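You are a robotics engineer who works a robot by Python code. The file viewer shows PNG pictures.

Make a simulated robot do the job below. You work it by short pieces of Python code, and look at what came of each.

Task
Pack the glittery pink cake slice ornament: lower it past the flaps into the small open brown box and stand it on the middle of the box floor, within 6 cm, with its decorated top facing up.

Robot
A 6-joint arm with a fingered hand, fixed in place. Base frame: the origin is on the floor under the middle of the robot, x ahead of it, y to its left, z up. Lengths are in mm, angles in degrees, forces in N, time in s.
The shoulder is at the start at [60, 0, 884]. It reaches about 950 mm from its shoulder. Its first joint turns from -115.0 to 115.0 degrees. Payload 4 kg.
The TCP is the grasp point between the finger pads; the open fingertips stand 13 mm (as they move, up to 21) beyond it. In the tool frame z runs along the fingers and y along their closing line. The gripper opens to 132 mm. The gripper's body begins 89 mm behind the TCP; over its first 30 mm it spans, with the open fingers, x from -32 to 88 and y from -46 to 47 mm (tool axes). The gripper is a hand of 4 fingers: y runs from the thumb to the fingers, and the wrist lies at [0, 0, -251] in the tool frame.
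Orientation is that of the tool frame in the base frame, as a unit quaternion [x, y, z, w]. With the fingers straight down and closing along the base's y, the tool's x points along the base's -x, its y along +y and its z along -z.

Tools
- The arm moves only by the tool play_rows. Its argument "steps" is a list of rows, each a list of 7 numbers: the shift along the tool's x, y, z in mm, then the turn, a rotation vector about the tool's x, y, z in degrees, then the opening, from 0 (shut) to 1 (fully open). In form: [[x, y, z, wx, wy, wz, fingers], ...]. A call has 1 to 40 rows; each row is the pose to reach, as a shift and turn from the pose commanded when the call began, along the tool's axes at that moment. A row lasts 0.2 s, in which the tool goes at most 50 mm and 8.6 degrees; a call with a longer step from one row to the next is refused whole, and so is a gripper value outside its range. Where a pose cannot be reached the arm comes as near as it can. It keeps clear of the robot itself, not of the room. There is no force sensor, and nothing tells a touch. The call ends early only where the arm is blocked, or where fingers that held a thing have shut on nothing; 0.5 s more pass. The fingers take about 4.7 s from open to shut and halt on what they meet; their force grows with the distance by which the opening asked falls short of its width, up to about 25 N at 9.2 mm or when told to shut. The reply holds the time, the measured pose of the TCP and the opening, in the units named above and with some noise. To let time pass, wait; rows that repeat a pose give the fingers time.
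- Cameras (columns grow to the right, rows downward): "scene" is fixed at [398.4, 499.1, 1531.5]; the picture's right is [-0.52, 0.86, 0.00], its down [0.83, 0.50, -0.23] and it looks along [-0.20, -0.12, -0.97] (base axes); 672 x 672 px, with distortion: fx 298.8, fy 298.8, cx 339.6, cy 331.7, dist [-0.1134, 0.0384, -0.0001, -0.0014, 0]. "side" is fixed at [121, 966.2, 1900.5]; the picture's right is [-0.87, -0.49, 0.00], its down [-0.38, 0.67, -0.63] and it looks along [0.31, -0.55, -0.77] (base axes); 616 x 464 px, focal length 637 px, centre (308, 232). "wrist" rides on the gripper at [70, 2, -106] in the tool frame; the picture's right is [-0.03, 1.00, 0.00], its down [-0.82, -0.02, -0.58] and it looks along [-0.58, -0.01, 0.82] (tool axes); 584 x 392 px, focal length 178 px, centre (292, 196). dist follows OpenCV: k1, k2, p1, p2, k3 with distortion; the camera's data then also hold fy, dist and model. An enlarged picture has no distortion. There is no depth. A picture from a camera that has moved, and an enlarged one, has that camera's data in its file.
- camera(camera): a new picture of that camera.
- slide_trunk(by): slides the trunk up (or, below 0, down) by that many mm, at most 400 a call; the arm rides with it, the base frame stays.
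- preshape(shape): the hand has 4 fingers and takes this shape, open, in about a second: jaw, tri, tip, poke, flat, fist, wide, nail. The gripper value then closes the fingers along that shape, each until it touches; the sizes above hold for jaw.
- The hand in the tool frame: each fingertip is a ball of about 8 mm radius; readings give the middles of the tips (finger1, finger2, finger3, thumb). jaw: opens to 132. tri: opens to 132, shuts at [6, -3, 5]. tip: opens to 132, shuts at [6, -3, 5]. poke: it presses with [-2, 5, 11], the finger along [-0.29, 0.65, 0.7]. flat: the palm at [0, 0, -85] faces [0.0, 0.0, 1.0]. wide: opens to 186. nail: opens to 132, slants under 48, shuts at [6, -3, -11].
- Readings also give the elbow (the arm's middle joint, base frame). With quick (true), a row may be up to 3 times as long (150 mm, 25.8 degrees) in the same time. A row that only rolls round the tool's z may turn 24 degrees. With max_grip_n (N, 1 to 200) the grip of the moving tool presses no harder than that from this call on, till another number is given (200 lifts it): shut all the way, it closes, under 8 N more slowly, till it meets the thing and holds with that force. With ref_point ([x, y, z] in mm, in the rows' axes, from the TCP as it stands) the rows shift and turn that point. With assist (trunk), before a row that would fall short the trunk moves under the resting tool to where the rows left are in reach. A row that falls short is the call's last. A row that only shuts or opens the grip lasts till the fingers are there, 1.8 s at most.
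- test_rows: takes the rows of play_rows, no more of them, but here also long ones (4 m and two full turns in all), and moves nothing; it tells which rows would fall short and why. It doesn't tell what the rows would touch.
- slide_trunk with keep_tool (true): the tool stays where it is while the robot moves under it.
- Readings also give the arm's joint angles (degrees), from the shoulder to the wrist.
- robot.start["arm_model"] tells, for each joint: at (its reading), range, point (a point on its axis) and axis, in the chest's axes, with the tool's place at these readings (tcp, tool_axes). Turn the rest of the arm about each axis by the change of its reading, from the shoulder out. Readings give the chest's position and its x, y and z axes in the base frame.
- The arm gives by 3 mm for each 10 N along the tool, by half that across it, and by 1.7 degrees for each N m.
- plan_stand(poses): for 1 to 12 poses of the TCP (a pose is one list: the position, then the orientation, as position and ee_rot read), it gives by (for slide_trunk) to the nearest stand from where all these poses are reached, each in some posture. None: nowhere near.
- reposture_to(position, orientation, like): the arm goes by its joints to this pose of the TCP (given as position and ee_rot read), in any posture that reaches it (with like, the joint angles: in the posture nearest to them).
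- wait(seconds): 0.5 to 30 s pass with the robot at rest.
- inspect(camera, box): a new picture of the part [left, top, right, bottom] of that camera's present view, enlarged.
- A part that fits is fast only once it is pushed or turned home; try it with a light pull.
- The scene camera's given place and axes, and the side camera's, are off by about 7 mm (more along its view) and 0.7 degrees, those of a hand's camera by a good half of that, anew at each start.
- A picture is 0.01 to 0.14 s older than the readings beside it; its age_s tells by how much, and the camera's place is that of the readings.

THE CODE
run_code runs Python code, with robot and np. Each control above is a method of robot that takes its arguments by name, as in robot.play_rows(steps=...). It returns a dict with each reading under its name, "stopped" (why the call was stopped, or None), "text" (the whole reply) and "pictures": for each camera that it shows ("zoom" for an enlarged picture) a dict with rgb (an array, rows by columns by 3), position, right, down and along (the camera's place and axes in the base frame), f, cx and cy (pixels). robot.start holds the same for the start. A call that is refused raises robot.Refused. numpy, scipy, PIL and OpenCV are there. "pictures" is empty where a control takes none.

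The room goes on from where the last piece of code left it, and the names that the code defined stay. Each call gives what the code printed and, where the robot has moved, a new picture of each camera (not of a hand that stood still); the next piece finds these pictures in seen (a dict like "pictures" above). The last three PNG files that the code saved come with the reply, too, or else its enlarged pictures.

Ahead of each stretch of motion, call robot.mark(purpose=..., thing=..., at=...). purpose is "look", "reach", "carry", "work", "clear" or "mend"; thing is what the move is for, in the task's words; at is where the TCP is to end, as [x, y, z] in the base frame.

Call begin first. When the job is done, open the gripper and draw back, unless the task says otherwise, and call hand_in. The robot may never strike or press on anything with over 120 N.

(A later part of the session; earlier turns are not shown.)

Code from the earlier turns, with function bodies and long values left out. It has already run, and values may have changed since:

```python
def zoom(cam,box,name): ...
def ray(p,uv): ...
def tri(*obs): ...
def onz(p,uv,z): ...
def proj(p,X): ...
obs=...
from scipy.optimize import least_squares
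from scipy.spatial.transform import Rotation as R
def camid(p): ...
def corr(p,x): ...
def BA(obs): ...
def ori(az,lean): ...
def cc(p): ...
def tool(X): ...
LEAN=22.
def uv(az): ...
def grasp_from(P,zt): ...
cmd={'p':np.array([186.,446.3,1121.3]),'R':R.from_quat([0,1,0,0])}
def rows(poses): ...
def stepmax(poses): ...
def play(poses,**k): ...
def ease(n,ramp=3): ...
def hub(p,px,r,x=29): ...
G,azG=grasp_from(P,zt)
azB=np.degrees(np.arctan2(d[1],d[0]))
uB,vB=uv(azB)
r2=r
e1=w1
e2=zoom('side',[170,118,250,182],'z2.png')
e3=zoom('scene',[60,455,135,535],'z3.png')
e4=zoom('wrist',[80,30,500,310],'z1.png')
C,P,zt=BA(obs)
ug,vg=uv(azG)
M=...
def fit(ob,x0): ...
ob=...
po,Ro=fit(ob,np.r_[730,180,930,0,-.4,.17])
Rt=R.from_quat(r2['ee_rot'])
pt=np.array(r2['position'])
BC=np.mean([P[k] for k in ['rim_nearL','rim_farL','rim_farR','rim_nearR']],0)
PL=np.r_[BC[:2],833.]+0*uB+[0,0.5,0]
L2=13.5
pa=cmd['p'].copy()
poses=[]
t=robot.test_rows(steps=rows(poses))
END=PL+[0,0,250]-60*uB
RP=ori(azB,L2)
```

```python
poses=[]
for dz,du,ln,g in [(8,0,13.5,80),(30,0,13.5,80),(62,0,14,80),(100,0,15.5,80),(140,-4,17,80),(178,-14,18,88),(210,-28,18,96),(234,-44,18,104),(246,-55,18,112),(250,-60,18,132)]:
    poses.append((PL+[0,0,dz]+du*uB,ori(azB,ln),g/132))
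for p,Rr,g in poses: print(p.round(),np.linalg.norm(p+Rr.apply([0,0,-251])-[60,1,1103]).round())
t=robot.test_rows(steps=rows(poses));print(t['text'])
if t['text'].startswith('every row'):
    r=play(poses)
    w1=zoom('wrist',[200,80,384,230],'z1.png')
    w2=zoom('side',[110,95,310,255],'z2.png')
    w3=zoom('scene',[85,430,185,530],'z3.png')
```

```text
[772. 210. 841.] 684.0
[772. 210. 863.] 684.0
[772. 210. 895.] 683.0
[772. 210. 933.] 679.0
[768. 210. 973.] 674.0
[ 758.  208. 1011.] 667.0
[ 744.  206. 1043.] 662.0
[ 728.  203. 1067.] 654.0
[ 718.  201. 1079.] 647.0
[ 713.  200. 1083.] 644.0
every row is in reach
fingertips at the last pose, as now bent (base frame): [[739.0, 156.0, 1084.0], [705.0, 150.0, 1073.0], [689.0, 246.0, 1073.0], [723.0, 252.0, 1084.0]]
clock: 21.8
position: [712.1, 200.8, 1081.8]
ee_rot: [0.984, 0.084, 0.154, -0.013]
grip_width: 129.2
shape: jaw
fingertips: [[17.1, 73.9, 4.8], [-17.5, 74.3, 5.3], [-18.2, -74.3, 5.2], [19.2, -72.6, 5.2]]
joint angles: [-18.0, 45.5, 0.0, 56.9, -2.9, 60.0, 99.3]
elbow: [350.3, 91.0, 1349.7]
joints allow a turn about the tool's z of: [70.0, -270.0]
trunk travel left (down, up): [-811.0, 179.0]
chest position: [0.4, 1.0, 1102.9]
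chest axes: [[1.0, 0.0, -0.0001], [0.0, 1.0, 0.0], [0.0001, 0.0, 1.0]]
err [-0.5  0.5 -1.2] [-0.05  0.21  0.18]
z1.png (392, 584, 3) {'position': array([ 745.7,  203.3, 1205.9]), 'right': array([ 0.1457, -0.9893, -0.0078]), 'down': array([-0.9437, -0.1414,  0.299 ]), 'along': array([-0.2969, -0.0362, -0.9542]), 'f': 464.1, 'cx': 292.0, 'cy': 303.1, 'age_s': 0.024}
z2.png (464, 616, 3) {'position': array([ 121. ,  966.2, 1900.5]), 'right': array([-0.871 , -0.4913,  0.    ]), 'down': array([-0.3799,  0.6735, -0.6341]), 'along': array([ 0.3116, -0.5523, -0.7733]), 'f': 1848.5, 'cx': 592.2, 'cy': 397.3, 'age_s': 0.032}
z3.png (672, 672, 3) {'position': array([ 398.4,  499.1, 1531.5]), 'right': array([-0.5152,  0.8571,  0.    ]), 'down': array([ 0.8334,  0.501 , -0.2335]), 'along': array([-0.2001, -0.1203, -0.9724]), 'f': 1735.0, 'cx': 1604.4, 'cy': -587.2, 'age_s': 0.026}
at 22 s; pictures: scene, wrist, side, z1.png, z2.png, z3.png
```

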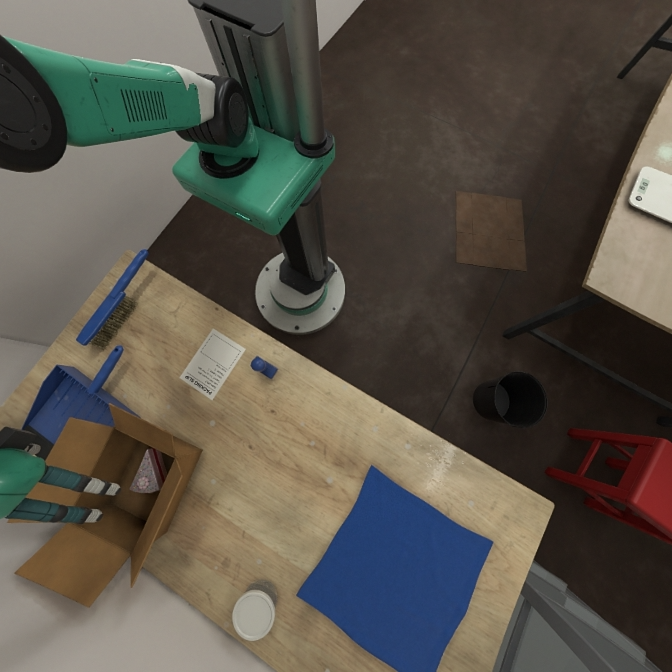

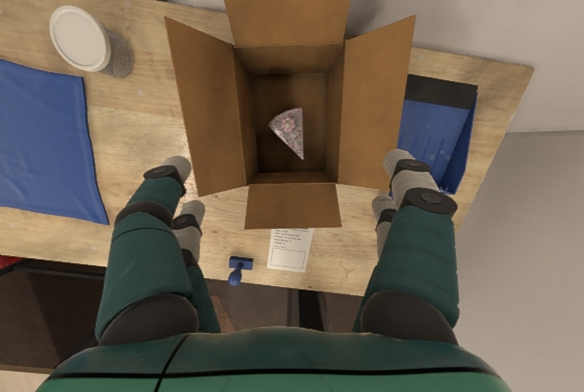

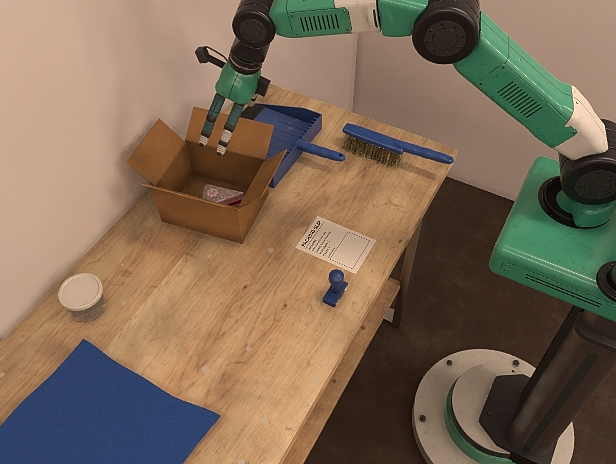

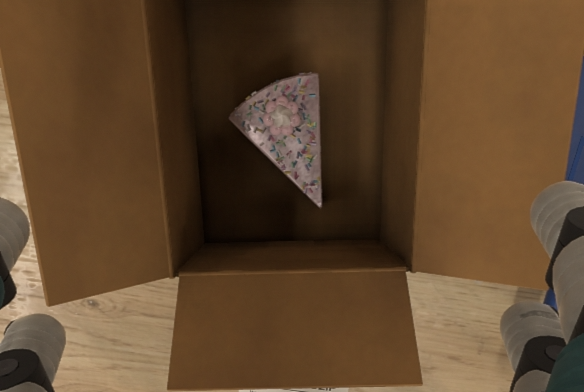

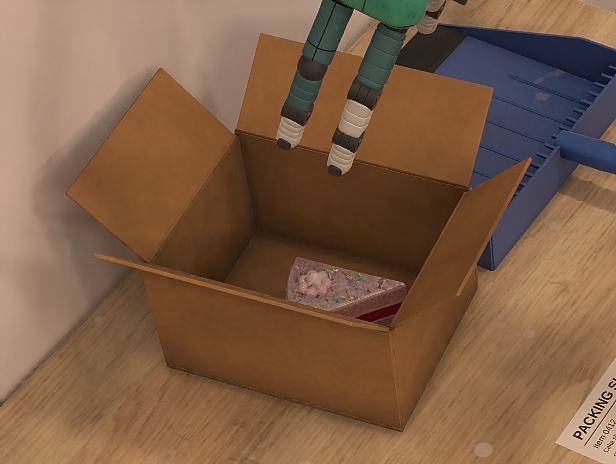

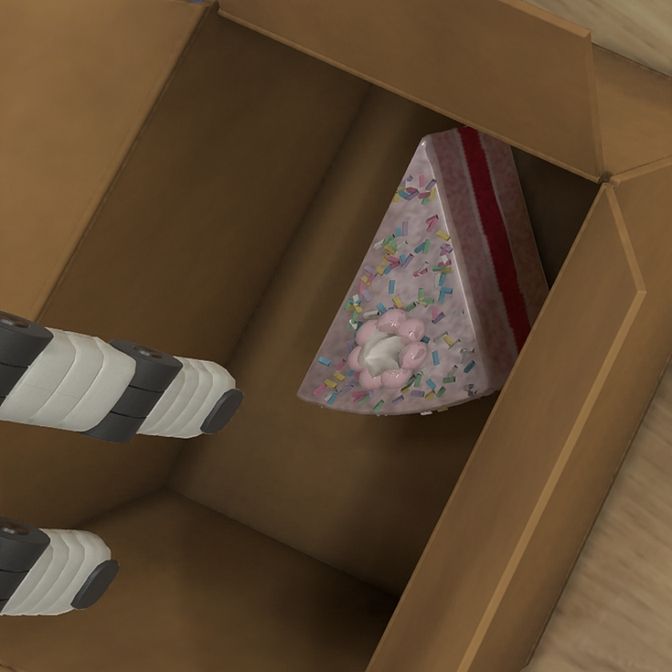

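```python
ob=[('tipT',w1,(321,208)),('tipT',w2,(406,284)),('tipT',w3,(425,138)),('nearT',w1,(229,119)),('nearT',w3,(493,393)),('farT',w1,(319,73)),('farT',w2,(296,257)),('farT',w3,(297,398)),('deco',w3,(380,353)),('deco',w2,(315,276))]
po,Ro=fit(ob,np.r_[715,180,807,0,0,.17])
cen=po+Ro.apply([54.6,22.4,0])
print('base',cen.round(1),'angles',Ro.as_euler('ZYX',degrees=True).round(1),'off middle',np.linalg.norm((cen-BC)[:2]).round(1))
```

```text
res [-0.5 -1.1 -1.1  0.7  0.4 -0.1 -0.2 -0.1 -0.2 -5.6 -2.3  0.6  0.7 -0.
 -0.3 -0.7 -2.2  1.8 -1.1  2.3]
base [764.7 207.3 805.8] angles [11.2 -1.1 -1.1] off middle 7.5
at 22 s; pictures: none, as the robot has not moved
```

Request:
hand_in()

```text
Handed in.
```

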